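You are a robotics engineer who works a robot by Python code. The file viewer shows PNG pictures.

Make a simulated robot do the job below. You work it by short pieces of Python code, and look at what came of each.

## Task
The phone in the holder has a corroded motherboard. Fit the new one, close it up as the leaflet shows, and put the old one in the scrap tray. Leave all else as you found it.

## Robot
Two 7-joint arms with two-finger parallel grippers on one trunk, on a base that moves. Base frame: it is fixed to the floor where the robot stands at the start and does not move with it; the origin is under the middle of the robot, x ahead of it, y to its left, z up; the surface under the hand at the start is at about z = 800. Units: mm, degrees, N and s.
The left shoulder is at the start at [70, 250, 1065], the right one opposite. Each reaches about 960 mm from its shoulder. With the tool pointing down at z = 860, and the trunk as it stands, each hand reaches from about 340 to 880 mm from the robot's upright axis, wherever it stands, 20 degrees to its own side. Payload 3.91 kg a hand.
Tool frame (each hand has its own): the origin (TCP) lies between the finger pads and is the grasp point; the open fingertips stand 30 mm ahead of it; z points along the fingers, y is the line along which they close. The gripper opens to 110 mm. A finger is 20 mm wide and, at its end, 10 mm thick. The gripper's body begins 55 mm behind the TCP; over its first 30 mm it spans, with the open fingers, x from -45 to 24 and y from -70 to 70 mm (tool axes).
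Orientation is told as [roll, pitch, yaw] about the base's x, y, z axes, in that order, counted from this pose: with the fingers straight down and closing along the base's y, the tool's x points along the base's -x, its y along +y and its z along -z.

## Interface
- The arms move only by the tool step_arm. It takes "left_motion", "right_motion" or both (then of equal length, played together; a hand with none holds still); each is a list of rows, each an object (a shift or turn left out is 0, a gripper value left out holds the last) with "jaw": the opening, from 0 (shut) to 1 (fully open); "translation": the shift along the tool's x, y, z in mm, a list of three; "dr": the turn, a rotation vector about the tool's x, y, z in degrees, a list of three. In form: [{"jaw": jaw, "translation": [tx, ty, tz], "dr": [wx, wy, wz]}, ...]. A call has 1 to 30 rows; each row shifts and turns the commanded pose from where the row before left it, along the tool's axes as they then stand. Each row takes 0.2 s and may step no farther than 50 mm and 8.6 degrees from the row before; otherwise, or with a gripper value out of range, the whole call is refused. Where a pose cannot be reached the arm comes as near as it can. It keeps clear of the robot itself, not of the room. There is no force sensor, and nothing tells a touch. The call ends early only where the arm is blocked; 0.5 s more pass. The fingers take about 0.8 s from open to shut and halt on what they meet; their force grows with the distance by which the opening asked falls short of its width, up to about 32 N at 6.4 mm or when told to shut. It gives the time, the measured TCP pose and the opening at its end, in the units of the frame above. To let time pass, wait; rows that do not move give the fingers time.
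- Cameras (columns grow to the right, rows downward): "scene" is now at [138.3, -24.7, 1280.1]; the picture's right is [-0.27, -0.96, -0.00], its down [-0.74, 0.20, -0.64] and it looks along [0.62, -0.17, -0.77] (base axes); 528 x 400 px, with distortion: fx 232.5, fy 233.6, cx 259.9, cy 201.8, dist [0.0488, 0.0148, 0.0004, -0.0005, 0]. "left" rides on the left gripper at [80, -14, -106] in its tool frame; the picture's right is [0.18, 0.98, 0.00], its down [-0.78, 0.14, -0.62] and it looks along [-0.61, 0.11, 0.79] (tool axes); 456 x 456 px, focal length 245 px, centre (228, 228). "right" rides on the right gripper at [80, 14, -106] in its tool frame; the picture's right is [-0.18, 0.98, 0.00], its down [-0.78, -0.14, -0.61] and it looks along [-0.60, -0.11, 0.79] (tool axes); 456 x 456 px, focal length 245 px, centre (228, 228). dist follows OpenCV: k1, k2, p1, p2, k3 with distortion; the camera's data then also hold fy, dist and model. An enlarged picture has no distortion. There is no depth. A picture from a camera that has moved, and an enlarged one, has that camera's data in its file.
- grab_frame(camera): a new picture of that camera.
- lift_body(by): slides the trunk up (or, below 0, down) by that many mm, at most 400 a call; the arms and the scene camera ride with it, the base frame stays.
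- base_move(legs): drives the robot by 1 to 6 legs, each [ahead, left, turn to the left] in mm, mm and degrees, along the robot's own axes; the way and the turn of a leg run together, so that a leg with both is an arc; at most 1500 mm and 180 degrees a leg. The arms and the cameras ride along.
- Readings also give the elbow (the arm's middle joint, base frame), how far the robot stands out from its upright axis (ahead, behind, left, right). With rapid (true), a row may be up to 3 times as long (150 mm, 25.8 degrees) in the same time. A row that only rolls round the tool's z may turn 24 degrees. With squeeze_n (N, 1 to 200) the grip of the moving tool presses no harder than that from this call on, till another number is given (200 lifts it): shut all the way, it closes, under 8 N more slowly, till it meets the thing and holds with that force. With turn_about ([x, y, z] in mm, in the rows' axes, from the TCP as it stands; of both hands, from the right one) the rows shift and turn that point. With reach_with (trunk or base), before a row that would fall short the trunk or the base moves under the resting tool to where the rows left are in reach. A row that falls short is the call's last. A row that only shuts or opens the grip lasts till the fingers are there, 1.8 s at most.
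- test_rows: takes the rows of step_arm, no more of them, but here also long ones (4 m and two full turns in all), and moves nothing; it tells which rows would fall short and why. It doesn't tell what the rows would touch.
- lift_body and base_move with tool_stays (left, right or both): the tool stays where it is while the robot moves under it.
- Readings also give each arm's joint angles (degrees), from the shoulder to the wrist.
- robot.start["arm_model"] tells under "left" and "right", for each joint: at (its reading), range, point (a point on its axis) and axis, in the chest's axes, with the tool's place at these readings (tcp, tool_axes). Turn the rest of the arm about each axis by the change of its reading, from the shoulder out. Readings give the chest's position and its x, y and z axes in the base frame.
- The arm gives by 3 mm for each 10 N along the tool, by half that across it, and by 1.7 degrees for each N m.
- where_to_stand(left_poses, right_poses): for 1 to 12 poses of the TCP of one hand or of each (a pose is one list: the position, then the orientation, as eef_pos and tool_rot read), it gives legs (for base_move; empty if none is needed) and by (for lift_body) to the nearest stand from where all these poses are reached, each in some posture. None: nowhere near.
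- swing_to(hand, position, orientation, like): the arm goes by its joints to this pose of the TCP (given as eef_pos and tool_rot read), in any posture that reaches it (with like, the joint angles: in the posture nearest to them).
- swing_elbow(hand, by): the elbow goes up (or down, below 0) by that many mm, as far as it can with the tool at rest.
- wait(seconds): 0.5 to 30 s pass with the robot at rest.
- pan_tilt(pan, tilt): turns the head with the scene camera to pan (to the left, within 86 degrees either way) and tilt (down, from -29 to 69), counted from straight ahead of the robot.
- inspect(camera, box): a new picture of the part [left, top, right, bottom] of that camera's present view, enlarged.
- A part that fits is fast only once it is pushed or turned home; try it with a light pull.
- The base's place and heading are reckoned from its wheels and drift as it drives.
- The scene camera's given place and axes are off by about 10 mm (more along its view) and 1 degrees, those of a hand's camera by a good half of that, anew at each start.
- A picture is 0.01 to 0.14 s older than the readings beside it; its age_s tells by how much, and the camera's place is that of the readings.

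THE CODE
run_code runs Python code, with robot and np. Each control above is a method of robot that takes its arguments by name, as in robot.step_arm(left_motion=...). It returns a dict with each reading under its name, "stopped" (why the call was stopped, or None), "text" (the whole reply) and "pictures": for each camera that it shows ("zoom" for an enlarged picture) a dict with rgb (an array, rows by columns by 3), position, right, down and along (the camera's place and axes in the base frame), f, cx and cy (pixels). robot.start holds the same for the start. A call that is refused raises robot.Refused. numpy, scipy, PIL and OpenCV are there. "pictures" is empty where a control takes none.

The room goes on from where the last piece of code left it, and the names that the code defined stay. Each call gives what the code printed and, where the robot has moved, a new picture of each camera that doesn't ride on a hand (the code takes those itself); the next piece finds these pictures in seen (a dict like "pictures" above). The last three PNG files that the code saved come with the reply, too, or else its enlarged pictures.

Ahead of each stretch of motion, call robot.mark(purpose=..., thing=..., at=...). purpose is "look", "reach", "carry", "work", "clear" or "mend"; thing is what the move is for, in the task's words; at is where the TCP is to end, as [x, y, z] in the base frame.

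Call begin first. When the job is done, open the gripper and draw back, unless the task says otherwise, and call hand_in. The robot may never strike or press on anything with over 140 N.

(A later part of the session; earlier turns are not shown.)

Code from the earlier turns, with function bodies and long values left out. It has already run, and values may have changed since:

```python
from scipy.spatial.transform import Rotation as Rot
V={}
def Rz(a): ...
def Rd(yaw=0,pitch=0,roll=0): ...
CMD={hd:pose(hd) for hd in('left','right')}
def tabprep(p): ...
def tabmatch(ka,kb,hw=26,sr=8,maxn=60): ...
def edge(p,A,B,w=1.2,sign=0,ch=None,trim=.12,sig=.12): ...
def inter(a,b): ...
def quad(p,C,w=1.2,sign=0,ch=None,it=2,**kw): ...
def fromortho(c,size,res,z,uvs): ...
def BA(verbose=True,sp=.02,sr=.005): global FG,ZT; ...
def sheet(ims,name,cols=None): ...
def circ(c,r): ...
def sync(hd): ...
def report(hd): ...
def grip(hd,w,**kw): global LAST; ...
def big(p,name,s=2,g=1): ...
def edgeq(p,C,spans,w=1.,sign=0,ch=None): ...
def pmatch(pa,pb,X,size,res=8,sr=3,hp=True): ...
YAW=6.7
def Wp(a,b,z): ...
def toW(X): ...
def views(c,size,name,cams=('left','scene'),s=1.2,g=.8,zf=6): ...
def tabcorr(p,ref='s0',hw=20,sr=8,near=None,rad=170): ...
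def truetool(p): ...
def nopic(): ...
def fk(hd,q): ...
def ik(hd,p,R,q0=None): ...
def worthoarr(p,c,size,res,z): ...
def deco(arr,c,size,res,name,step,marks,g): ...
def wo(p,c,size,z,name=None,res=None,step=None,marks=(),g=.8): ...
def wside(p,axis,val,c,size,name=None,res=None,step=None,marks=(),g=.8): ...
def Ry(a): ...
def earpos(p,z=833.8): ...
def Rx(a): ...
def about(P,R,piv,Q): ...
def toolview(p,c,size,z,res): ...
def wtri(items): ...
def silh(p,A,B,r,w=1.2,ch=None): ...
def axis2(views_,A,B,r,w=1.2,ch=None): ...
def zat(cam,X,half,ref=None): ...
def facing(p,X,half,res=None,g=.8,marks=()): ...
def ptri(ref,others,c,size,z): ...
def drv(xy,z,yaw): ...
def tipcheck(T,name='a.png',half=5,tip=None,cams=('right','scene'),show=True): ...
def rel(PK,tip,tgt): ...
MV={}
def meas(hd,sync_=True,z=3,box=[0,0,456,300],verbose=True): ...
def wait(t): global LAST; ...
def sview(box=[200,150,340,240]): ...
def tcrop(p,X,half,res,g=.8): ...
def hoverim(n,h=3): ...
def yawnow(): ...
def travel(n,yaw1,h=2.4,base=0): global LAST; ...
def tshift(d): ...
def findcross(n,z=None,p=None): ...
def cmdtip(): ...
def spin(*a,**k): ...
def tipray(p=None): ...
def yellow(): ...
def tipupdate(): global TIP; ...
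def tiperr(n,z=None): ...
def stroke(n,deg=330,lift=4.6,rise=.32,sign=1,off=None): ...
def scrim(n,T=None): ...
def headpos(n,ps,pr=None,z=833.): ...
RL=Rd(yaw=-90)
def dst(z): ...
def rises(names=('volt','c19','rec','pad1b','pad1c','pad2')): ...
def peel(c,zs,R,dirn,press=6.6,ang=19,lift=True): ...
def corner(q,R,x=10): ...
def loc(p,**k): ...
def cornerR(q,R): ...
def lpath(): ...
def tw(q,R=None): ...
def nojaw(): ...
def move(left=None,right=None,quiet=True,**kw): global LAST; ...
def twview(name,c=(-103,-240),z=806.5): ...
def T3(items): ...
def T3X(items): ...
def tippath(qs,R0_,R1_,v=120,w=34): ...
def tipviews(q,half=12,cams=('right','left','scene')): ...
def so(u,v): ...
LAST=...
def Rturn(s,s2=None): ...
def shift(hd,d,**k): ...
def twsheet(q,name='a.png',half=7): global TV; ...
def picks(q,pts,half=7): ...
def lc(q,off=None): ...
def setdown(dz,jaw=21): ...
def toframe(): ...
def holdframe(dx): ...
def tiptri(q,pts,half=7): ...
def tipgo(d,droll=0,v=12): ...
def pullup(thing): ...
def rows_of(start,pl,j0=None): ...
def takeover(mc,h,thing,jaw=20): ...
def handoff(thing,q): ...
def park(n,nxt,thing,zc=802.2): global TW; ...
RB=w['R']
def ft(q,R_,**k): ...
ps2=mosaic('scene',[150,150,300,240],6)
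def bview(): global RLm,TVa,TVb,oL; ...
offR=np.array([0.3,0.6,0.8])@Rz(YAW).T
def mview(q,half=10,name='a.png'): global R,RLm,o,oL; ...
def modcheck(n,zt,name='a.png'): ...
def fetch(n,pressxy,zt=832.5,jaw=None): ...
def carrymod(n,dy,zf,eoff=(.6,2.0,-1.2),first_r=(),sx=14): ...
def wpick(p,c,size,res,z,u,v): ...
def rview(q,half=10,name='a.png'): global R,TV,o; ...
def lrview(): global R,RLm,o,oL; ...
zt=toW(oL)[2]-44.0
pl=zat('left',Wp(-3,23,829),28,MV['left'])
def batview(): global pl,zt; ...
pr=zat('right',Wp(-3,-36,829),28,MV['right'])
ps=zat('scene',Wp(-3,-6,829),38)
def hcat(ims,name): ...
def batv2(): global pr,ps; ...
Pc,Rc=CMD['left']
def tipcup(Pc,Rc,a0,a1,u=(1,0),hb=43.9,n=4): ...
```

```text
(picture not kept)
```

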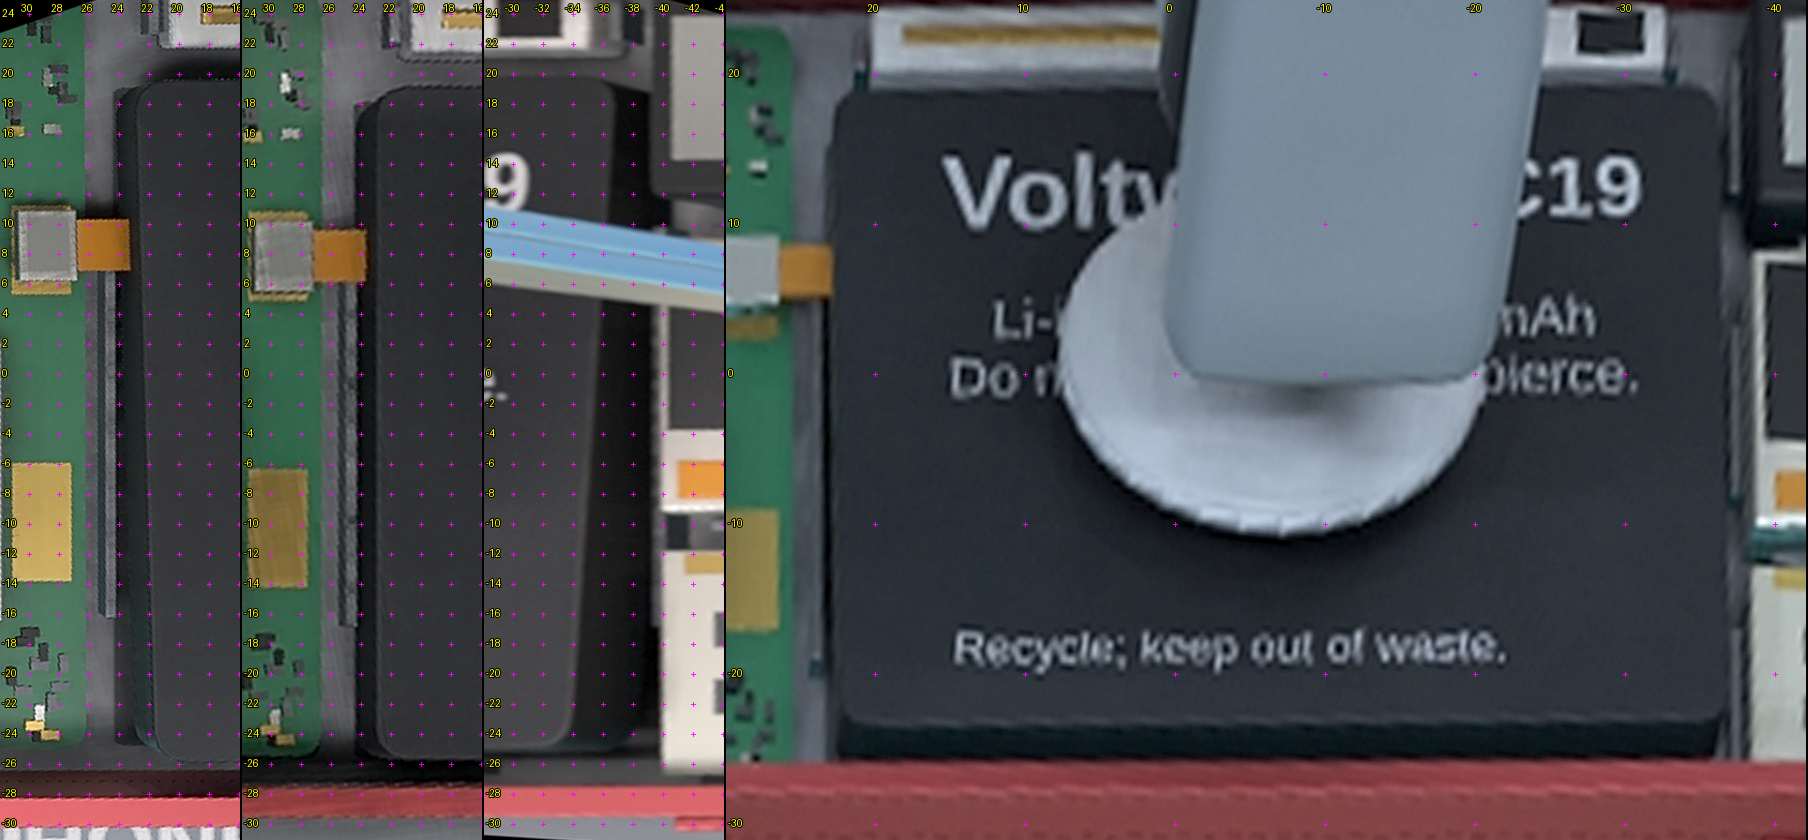

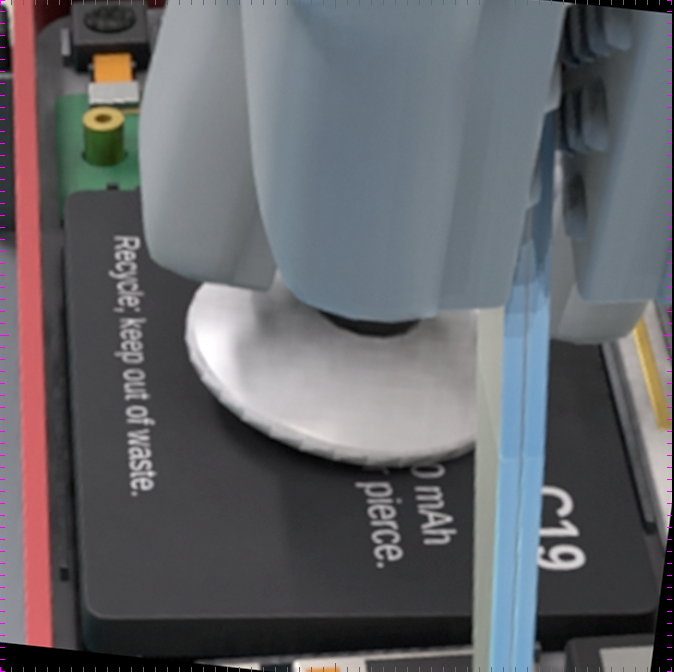

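```python
robot.mark(purpose='mend',thing='suction cup on the battery',at=(Pc+[0,0,7.3]).tolist())
piv=Pc+Rz(YAW)@np.array([13,0,-43.9])
wl=[]
for a,dz in ((10,0),(5,1.5),(0,4),(0,7.6)):
    w=about(Pc,Rc,piv,Ry(a));w['p']=w['p']+[0,0,dz];wl.append(dict(**w,w=14,v=20))
move(left=wl)
oL,RLm=meas('left',False,box=[0,0,456,400])
grip('left',32)
p1=CMD['left'][0]
print(robot.test_rows(left_motion=[{'dr':[0,0,-90]}])['text'][:300])
print(Rot.from_matrix(CMD['left'][1].T@Rd(yaw=0)).as_rotvec(degrees=True))
batv2()
```

```text
meas left [ -2.95  -6.72 872.6 ] err [ 0.4  -1.87  0.1 ] [-0.04 -0.26  0.2 ]
left at [ 519.49 -234.43  870.91] rpy [  0.21   0.06 -83.01] err [-1.05 -1.52 -1.59] [ 0.09 -0.2   0.29] | read-cam [ 0.37 -1.51  1.13] w 32.5 q [92, 15, -93, 100, 91, -87, 2]
every row is in reach
[  0.   0. -90.]
meas left [ -3.08  -6.4  872.89] err [ 0.27 -1.55  0.39] [ 0.04 -0.27  0.22]
at 638 s; pictures: scene, z.png, a.png
```

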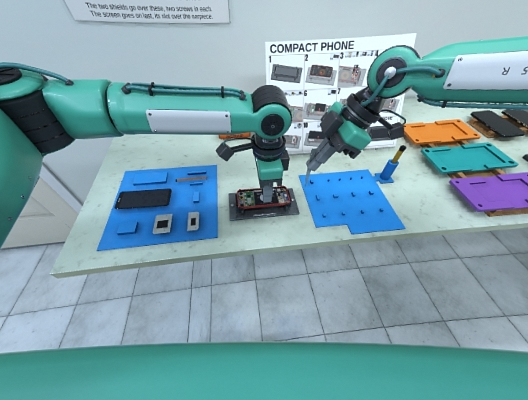

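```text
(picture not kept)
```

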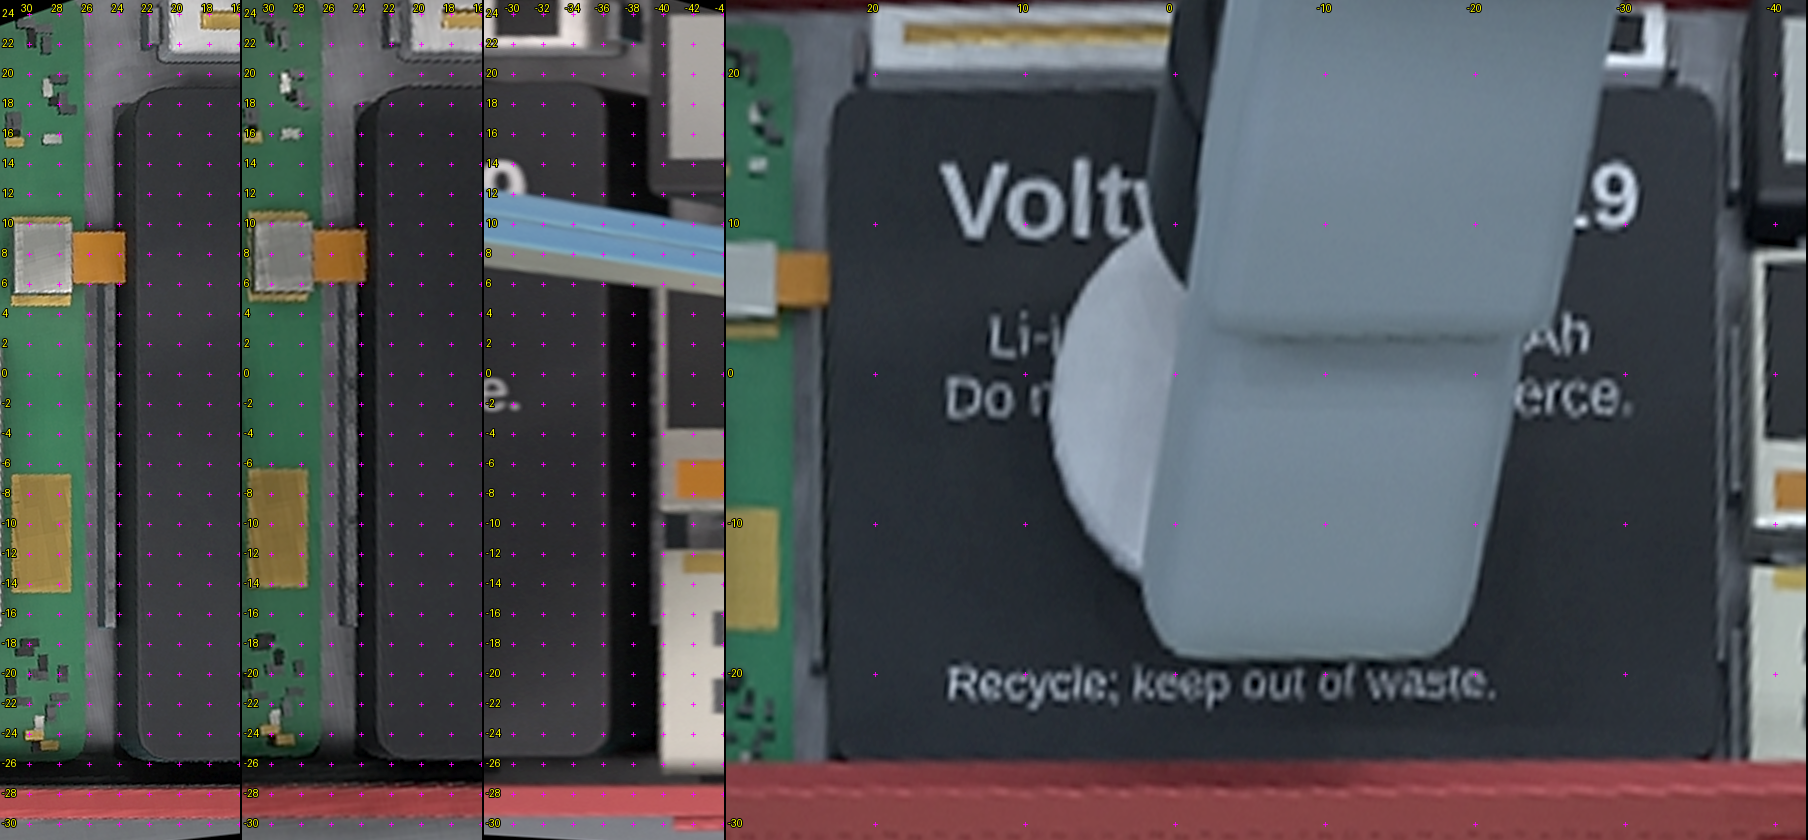

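```python
robot.mark(purpose='mend',thing='suction cup on the battery',at=CMD['left'][0].tolist())
move(left=[dict(R=Rd(yaw=0),w=110)])
oL,RLm=meas('left',False,box=[0,0,456,400])
```

```text
meas left [ -3.12  -6.32 872.43] err [ 0.23 -1.47 -0.07] [ 0.12 -0.2   0.45]
at 639 s; pictures: scene, 4788_zoom.png, 4789_zoom.png, 4790_zoom.png
```

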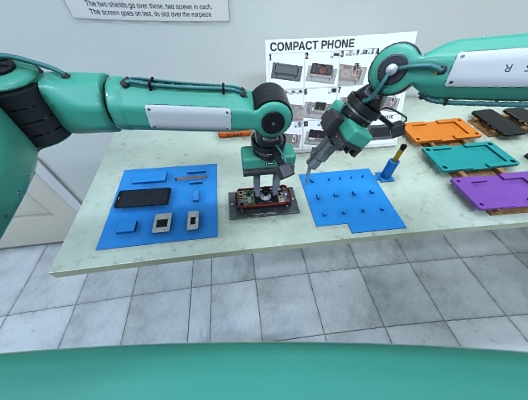

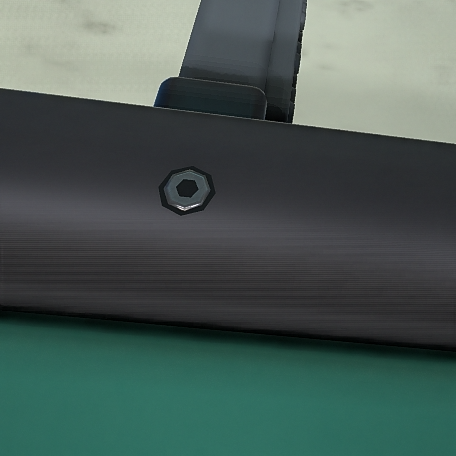

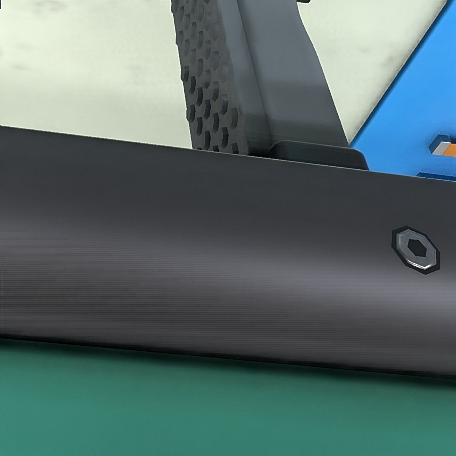

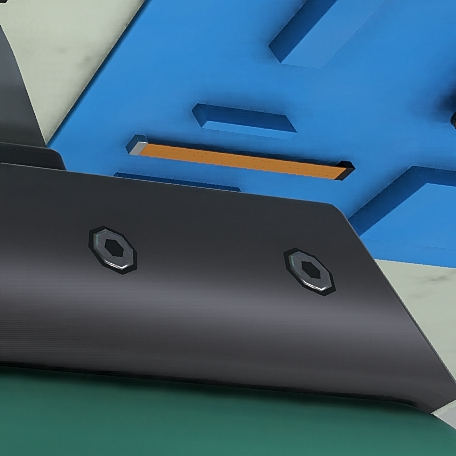

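```python
grip('left',0,squeeze_n=32)
robot.mark(purpose='work',thing='suction cup: peel it off the battery',at=shift('left',(.2,0,-7.2))['p'].tolist())
move(left=[shift('left',(.2,0,-7.2),v=16)])
Pc,Rc=CMD['left']
tipcup(Pc,Rc,0,17,u=(0,1),hb=43.0)
def batv3():
    global pr,ps
    oL,RLm=meas('left',False,box=[0,0,456,400]);o,R=meas('right',False,box=[0,0,456,330],verbose=False);sview([200,140,340,240])
    pr=zat('right',Wp(-3,-20,829),40,MV['right']);ps=zat('scene',Wp(-3,-6,829),42);ps['delta']=MV['scene']['delta'];nopic()
    hcat([wo(pr,(-3,-36),(56,16),829.45,res=15),wo(ps,(-3,-3),(56,80),829.45,res=15)],'a.png')
batv3()
```

```text
left at [ 520.52 -234.23  871.28] rpy [ 0.28 -0.12  6.63] err [-0.02 -1.32 -1.22] [ 0.29 -0.09 -0.07] | read-cam [-0.67 -1.51  0.66] w 18.7 q [93, 15, -95, 100, 92, -86, 91]
meas left [ -3.2    6.84 873.27] err [-0.05 -1.45  6.05] [-0.01 -0.3   0.03]
at 643 s; pictures: scene, z.png, a.png
```

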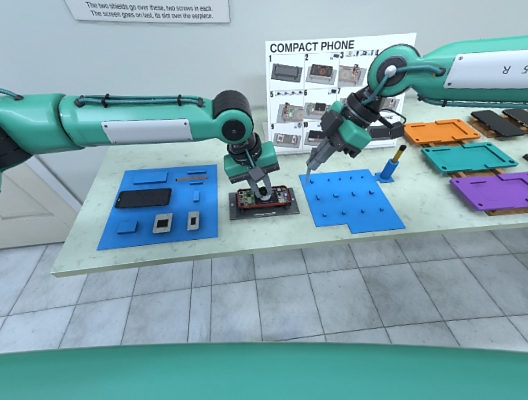

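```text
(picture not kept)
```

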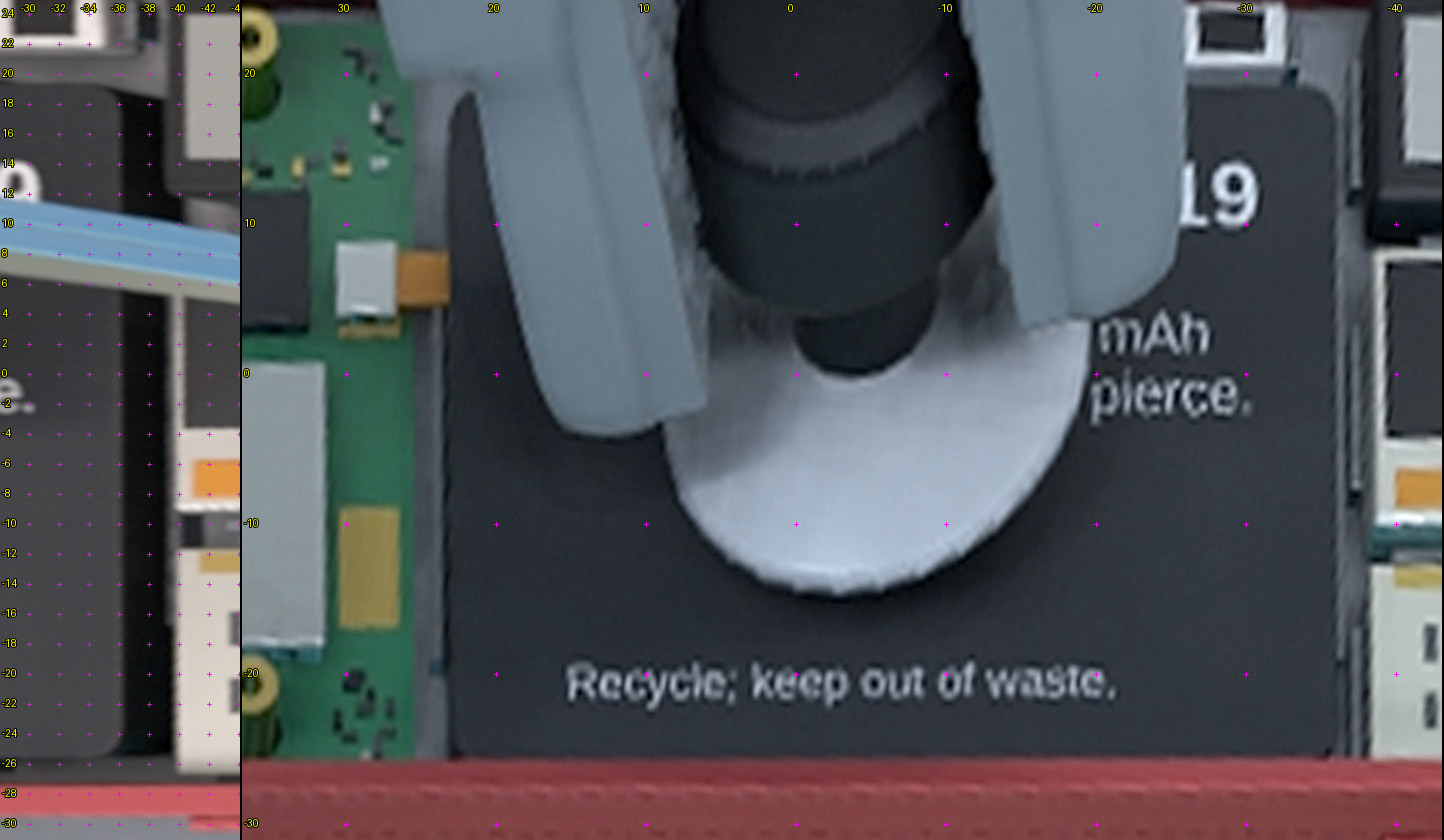

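```python
robot.mark(purpose='clear',thing='suction cup',at=shift('left',(0,0,18))['p'].tolist())
move(left=[shift('left',(0,0,18),v=35)])
batv3()
```

```text
meas left [ -2.89   6.66 885.2 ] err [ 0.26 -1.63 -0.03] [ 0.15 -0.07  0.02]
at 644 s; pictures: scene, z.png, a.png
```

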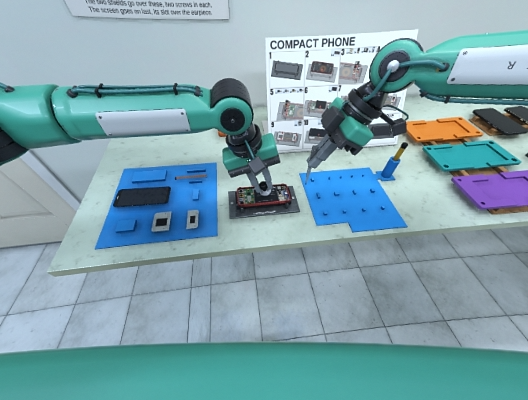

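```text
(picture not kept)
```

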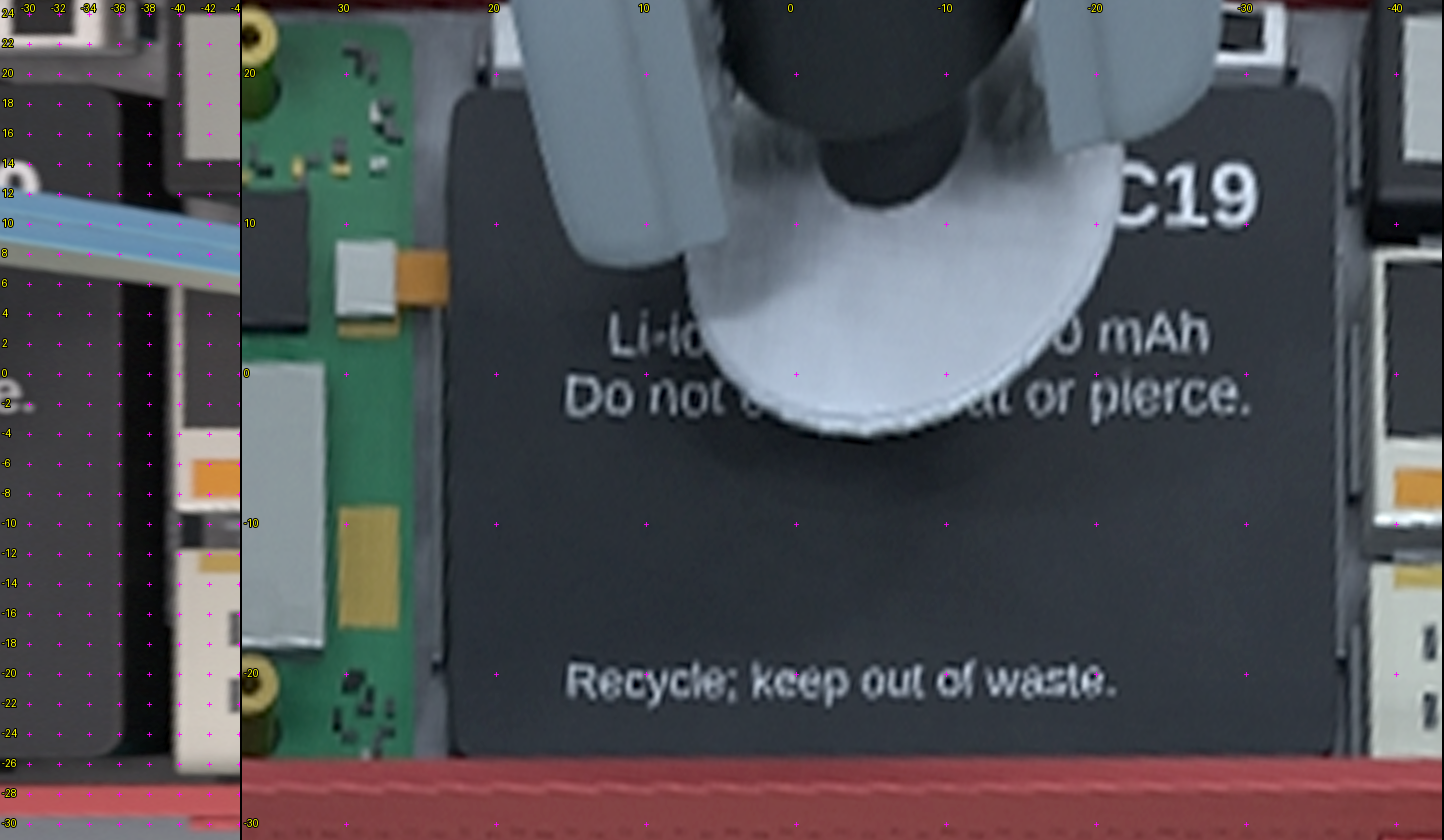

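```python
wl=[dict(p=Wp(-8,45,898),R=Rd(yaw=-12,roll=-9),v=110,w=36),dict(p=Wp(-42,215,888),R=Rd(yaw=-78),v=170,w=38),dict(p=Wp(-50.3,257,872),R=RL,v=90,w=36),dict(p=Wp(-50.3,257.2,860),v=35)]
pxy=(7.6,29.4)
wr=[dict(p=CMD['right'][0],t=1.4),dict(p=tw((pxy[0],pxy[1]-8,848),RB)['p']+offR,R=RB,v=110),dict(p=tw((*pxy,842),RB)['p']+offR,v=50),dict(p=tw((*pxy,831.5),RB)['p']+offR,v=30)]
robot.mark(purpose='carry',thing='suction cup to the upper shield',at=wl[-1]['p'].tolist())
move(left=wl,right=wr)
oL,RLm=meas('left',False,box=[0,0,456,400])
rview((8,28.5,828))
hcat([wo(MV['left'],(-40,250),(70,70),810.35,res=11),wo(MV['left'],(-40,250),(70,70),toW(oL)[2]-43,res=11)],'b.png')
```

```text
meas left [-50.82 254.38 859.69] err [-0.52 -2.82 -0.31] [-0.06  0.1   0.37]
R tip [  8.5   29.56 831.51]
at 649 s; pictures: scene, z.png, a.png, b.png
```

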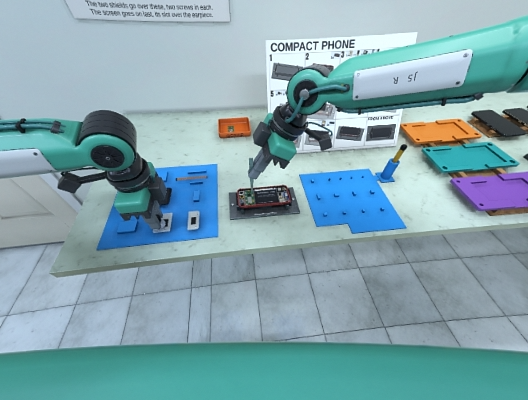

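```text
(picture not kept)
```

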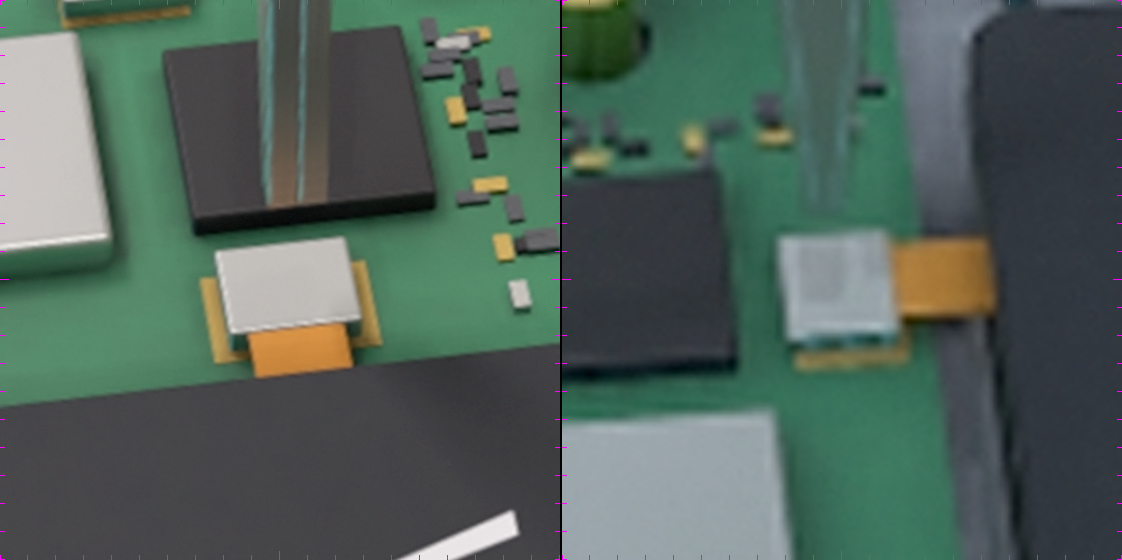

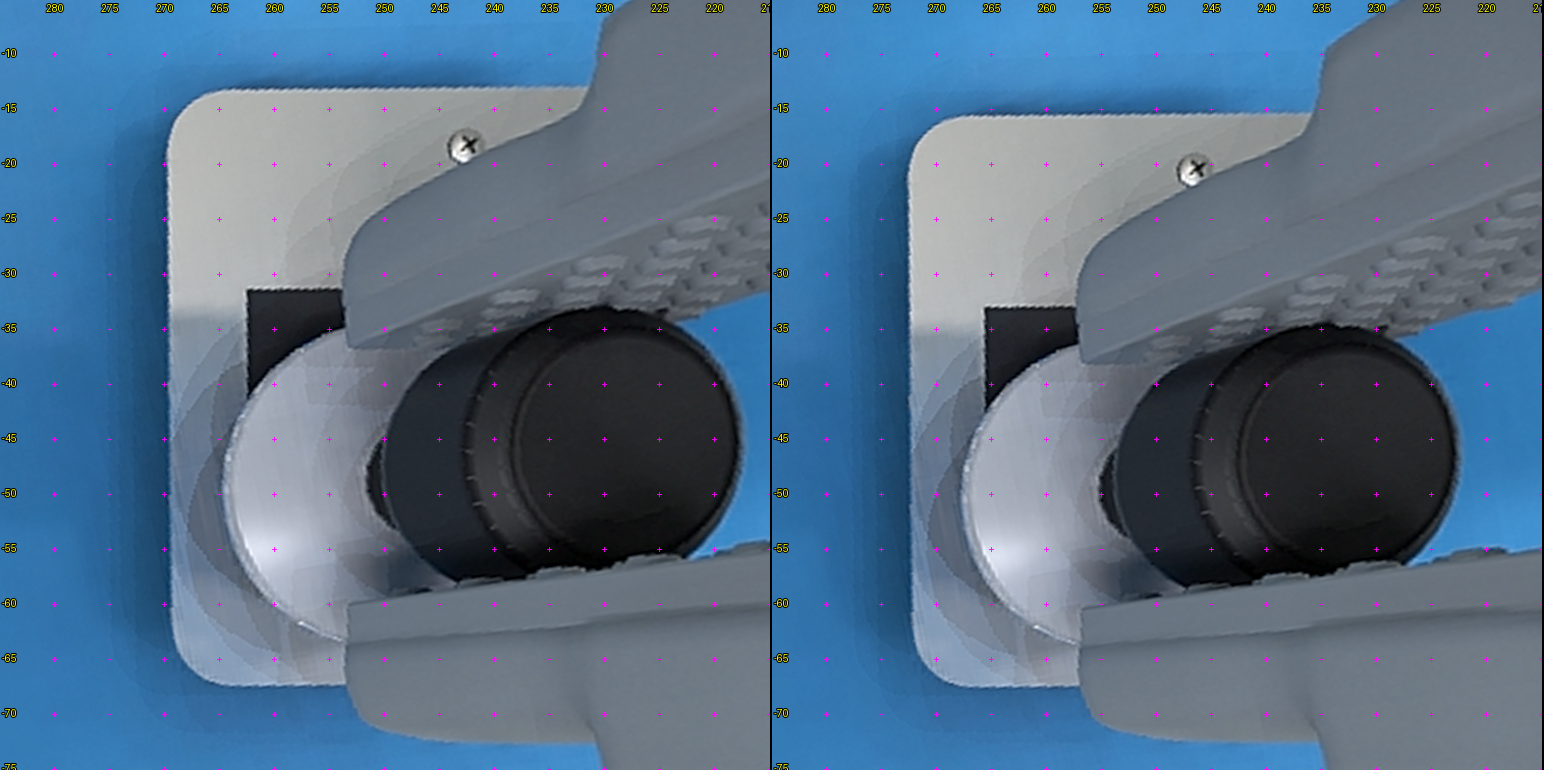

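```python
robot.mark(purpose='work',thing='battery connector; cup onto the upper shield',at=shift('right',(-.5,-.3,-7.2))['p'].tolist())
move(right=[shift('right',(-.5,-.3,-3),v=20),shift('right',(-.5,-.3,-7.2),v=9)],left=[shift('left',(1.2,1.3,-4),v=20),shift('left',(1.2,1.3,-9.8),v=12)])
oL,RLm=meas('left',False,box=[0,0,456,400])
rview((8,28.5,828))
hcat([wo(MV['left'],(-40,250),(70,70),810.35,res=11)],'b.png')
```

```text
meas left [-49.43 254.98 852.2 ] err [-0.33 -3.52  2.  ] [ 0.   -0.08  0.42]
R tip [  7.6   28.56 826.83]
at 650 s; pictures: scene, z.png, a.png, b.png
```

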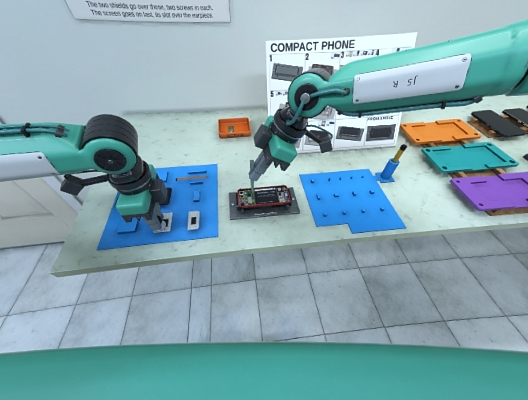

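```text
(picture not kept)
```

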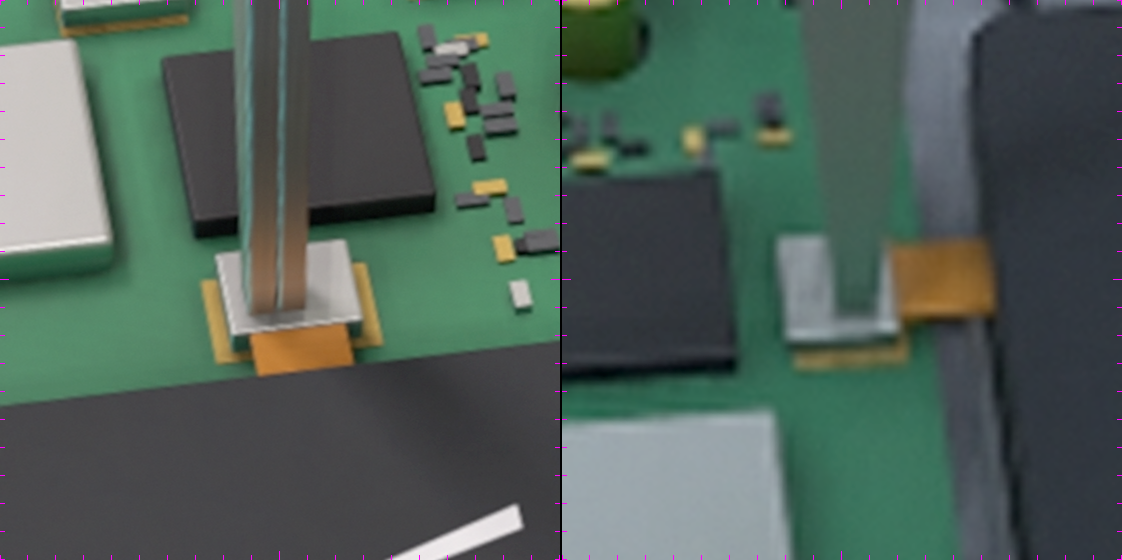

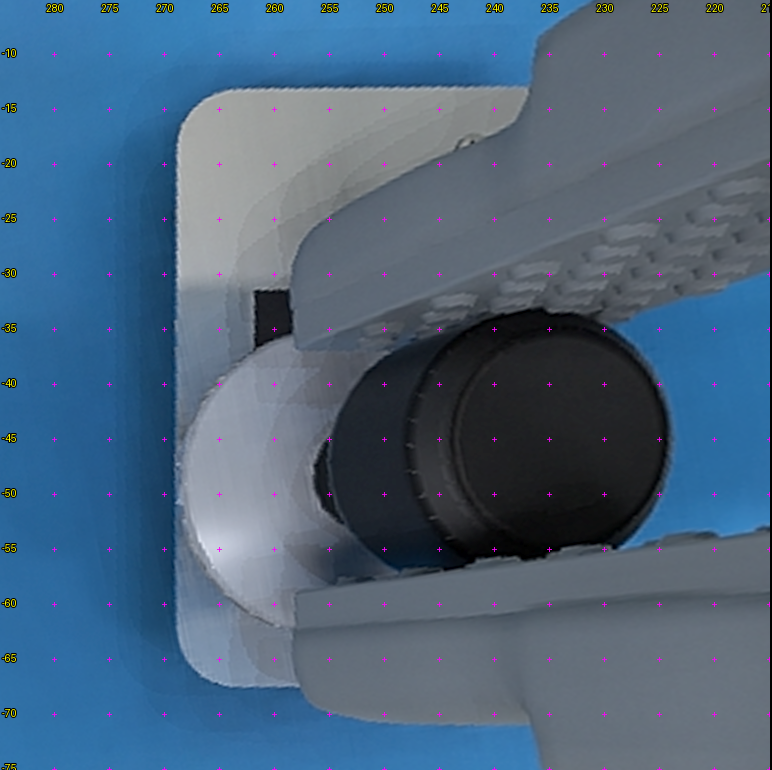

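```python
SH1CUP=CMD['left'][0].copy()
robot.mark(purpose='clear',thing='suction cup',at=shift('left',(0,0,36))['p'].tolist())
grip('left',30)
RP=Rd(yaw=-90,roll=-30)
wl=[shift('left',(0,0,34),v=70),dict(p=Wp(20,250,880),R=Rd(yaw=-90,roll=-14),jaw=24,v=150),dict(p=corner((112,239,830),RP),R=RP,jaw=14,v=140),dict(p=corner((112,239.5,812),RP),v=50)]
wr=[shift('right',(0,0,14),v=40),dict(**tw((4,-110,856),RB),v=130)]
robot.mark(purpose='reach',thing='ribbon',at=wl[-1]['p'].tolist())
move(left=wl,right=wr)
oL,RLm=meas('left',False,box=[0,0,456,400]);print('corner',toW(oL+RLm@[10,0,30]),LAST['left_width'])
sview([100,130,260,250]);ps=zat('scene',Wp(112,195,803),56);ps['delta']=MV['scene']['delta'];nopic()
sheet([wo(MV['left'],(112,195),(36,110),805.3,res=13),wo(ps,(112,195),(36,110),805.3,res=13)],'a.png',cols=1)
```

```text
left at [443.44  19.75 848.33] rpy [ -0.01   0.   -83.42] err [-0.94 -3.56 -1.87] [ 0.    0.01 -0.12] | read-cam [ 0.82 -0.09  0.81] w 30.6 q [89, 56, -94, 128, 86, -86, -11]
meas left [112.19 243.64 844.14] err [ 0.19 -2.2   1.15] [ 0.38 -0.23 -0.1 ]
corner [112.3  237.5  813.11] 13.3
at 653 s; pictures: scene, z.png, a.png
```

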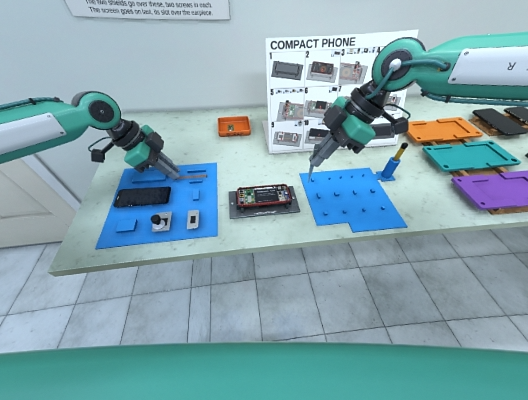

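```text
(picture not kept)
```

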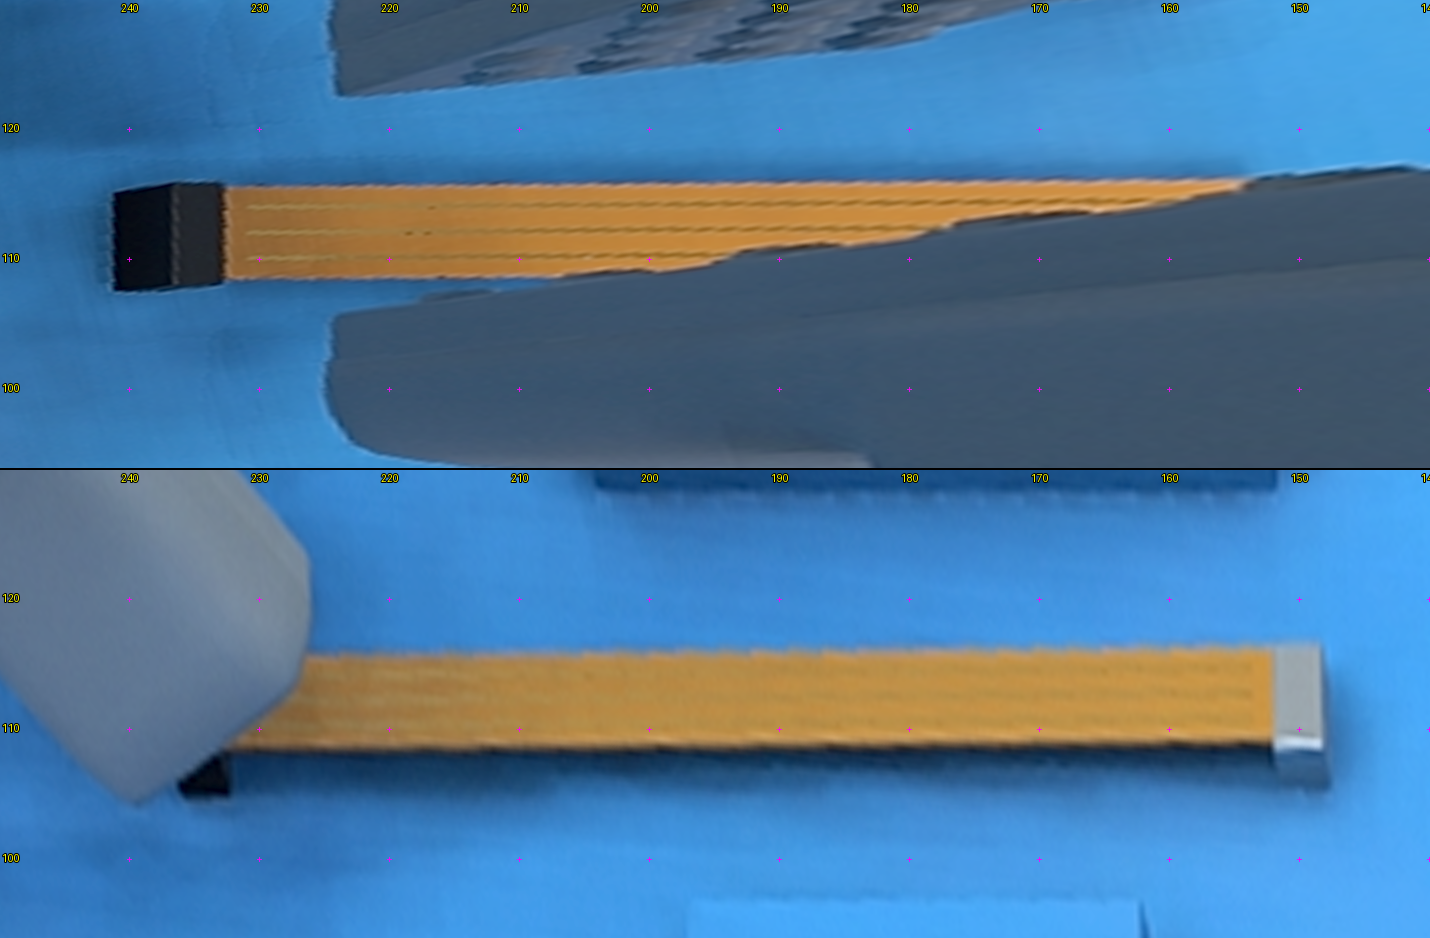

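```python
robot.mark(purpose='reach',thing='ribbon',at=shift('left',(-.3,-1.7,-9.6))['p'].tolist())
move(left=[shift('left',(-.3,-1.7,-5),v=25),shift('left',(-.3,-1.7,-9.6),v=14)])
def ribview(q):
    global oL,RLm,pl,ps
    oL,RLm=meas('left',False,box=[0,0,456,400]);print('corner',toW(oL+RLm@[10,0,30]),LAST['left_width'])
    sview([100,130,260,250]);ps=zat('scene',Wp(*q),14);ps['delta']=MV['scene']['delta'];pl=zat('left',Wp(*q),14,MV['left']);nopic()
    hcat([facing(pl,Wp(*q),12,res=24)[0],facing(ps,Wp(*q),12,res=24)[0],facing(V['rib_grip'],Wp(-10.3,28.5,828.7),12,res=24)[0]],'a.png')
ribview((112,234.6,804))
```

```text
meas left [111.83 242.57 834.22] err [ 0.13 -1.57  0.84] [-0.14 -0.16 -0.03]
corner [111.91 236.15 803.25] 13.3
at 654 s; pictures: scene, z.png, a.png
```

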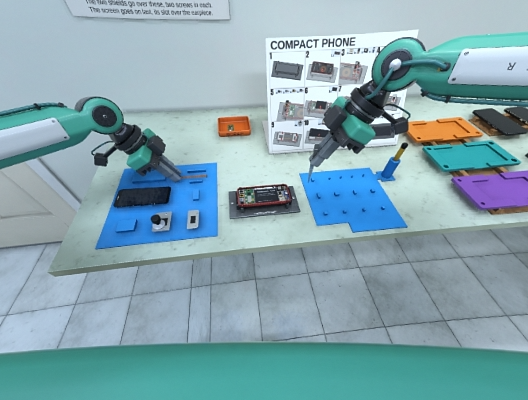

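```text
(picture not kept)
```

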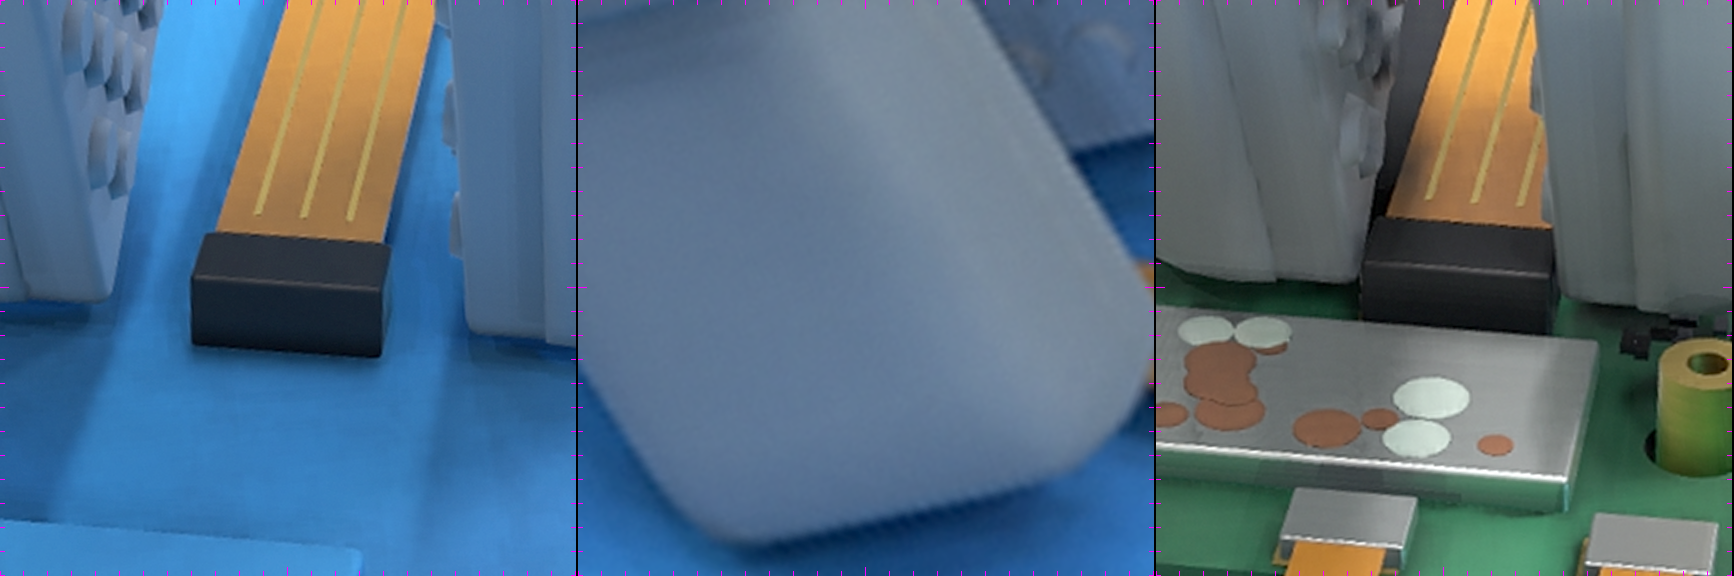

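```python
grip('left',0,squeeze_n=12)
robot.mark(purpose='carry',thing='ribbon',at=shift('left',(0,0,14))['p'].tolist())
move(left=[shift('left',(0,0,14),v=30)])
oL,RLm=meas('left',False,box=[0,0,456,400]);print('corner',toW(oL+RLm@[10,0,30]),LAST['left_width'])
sview([100,130,260,250]);ps=zat('scene',Wp(112,195,812),56);ps['delta']=MV['scene']['delta'];nopic()
sheet([wside(ps,'x',108,(812,195),(32,110),res=13),wo(MV['left'],(112,195),(32,110),819.3,res=13)],'a.png',cols=1)
```

```text
left at [603.46  26.19 833.86] rpy [  0.05 -30.13 -83.39] err [-2.29 -1.61  0.48] [-0.12 -0.06 -0.06] | read-cam [ 2.49 -0.53 -0.02] w 6.9 q [79, 55, -84, 99, 103, -64, -44]
meas left [111.83 242.52 847.82] err [ 0.13 -1.61  0.44] [-0.17 -0.05 -0.08]
corner [111.86 236.09 816.86] 6.9
at 656 s; pictures: scene, z.png, a.png
```

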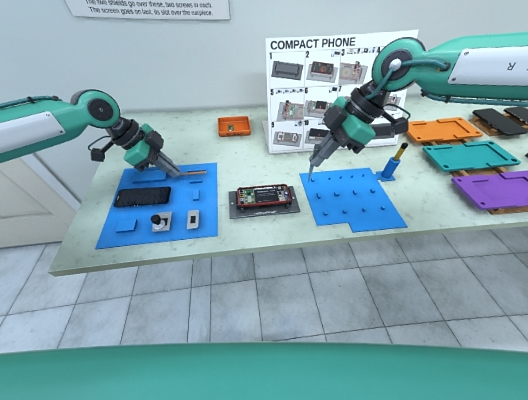

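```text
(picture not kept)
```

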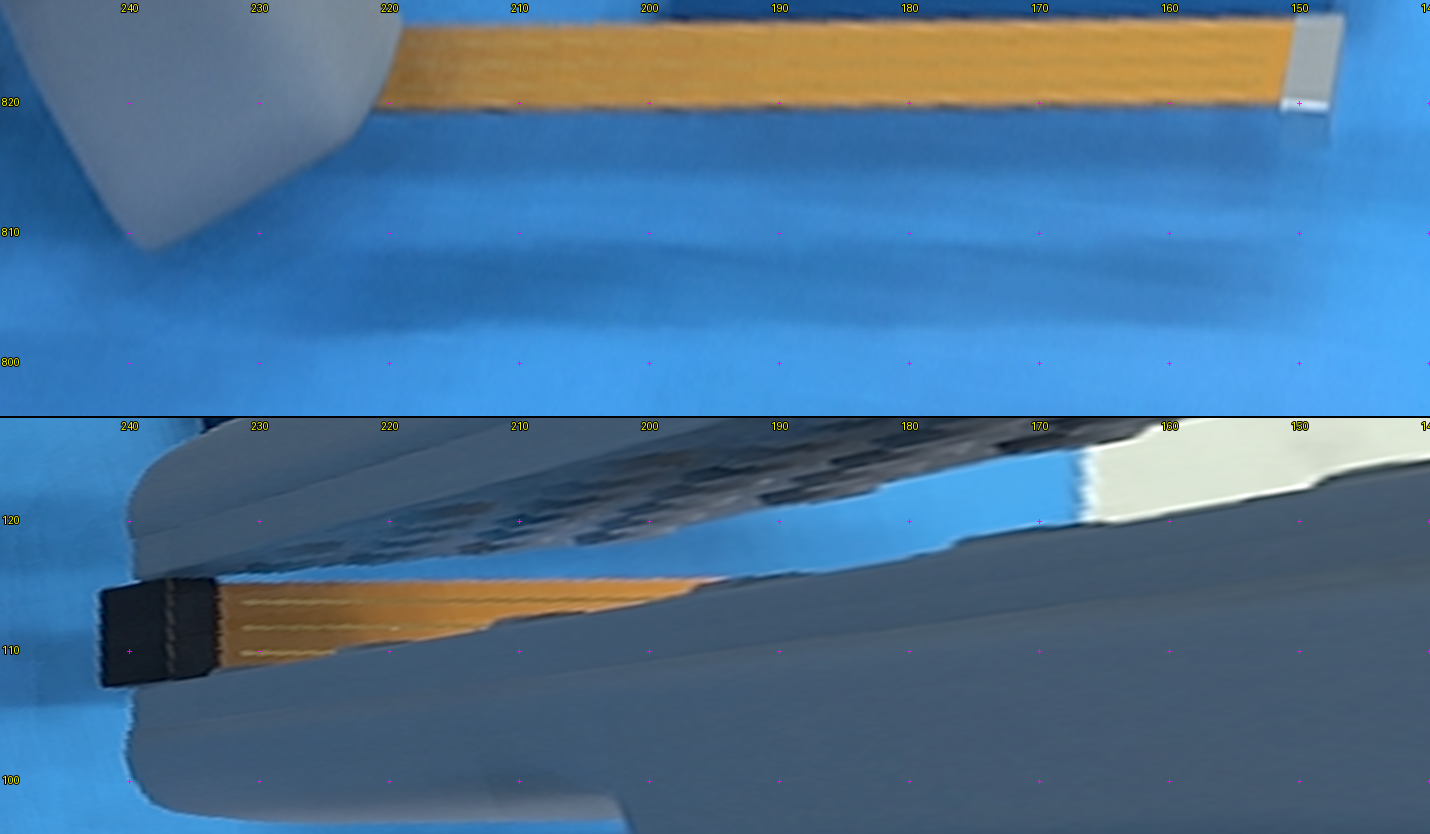

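```python
RP2=Rz(-.4)@RP
g=np.array([-10.35,30.05,832.5])+[0,2.0,-.5]
wl=[dict(p=corner((100,215,842),RP),v=110),dict(p=corner((g[0]+12,g[1]+25,852),RP2),R=RP2,v=180),dict(p=corner((g[0],g[1]+2,845),RP2),v=90),dict(p=corner(g,RP2),v=25)]
robot.mark(purpose='carry',thing='ribbon',at=wl[-1]['p'].tolist())
move(left=wl)
def ribv2(name='a.png'):
    global oL,RLm,pl,ps,pr,ps2,zt
    oL,RLm=meas('left',False,box=[0,0,456,400]);c=toW(oL+RLm@[10,0,30]);print('corner',c,LAST['left_width']);zt=c[2]+2.05
    o,R=meas('right',False,box=[0,0,456,330],verbose=False);sview([200,140,340,240])
    pl=zat('left',Wp(-10.3,28.5,830),14,MV['left']);pr=zat('right',Wp(-10.3,-56.5,830),14,MV['right']);ps=zat('scene',Wp(-10.3,-56.5,830),14);ps['delta']=MV['scene']['delta'];nopic()
    hcat([facing(pl,Wp(-10.3,28.5,830),11,res=25)[0],facing(pr,Wp(-10.3,-56.5,830),11,res=25)[0],facing(ps,Wp(-10.3,-56.5,830),11,res=25)[0]],name)
ribv2()
hcat([wo(V['r_open2'],(-10,-55),(22,22),830,res=26),wo(V['r_open2'],(-10,29),(22,22),830,res=26),wo(V['r_bat'],(-10,-55),(22,22),826.3,res=26)],'b.png')
```

```text
meas left [ -9.67  37.72 862.74] err [ 0.63 -0.67 -0.24] [ 0.   -0.01 -0.07]
corner [ -9.72  31.39 831.75] 6.9
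at 660 s; pictures: scene, z.png, a.png, b.png
```

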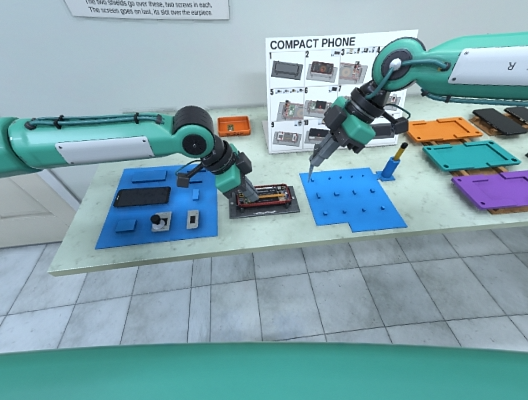

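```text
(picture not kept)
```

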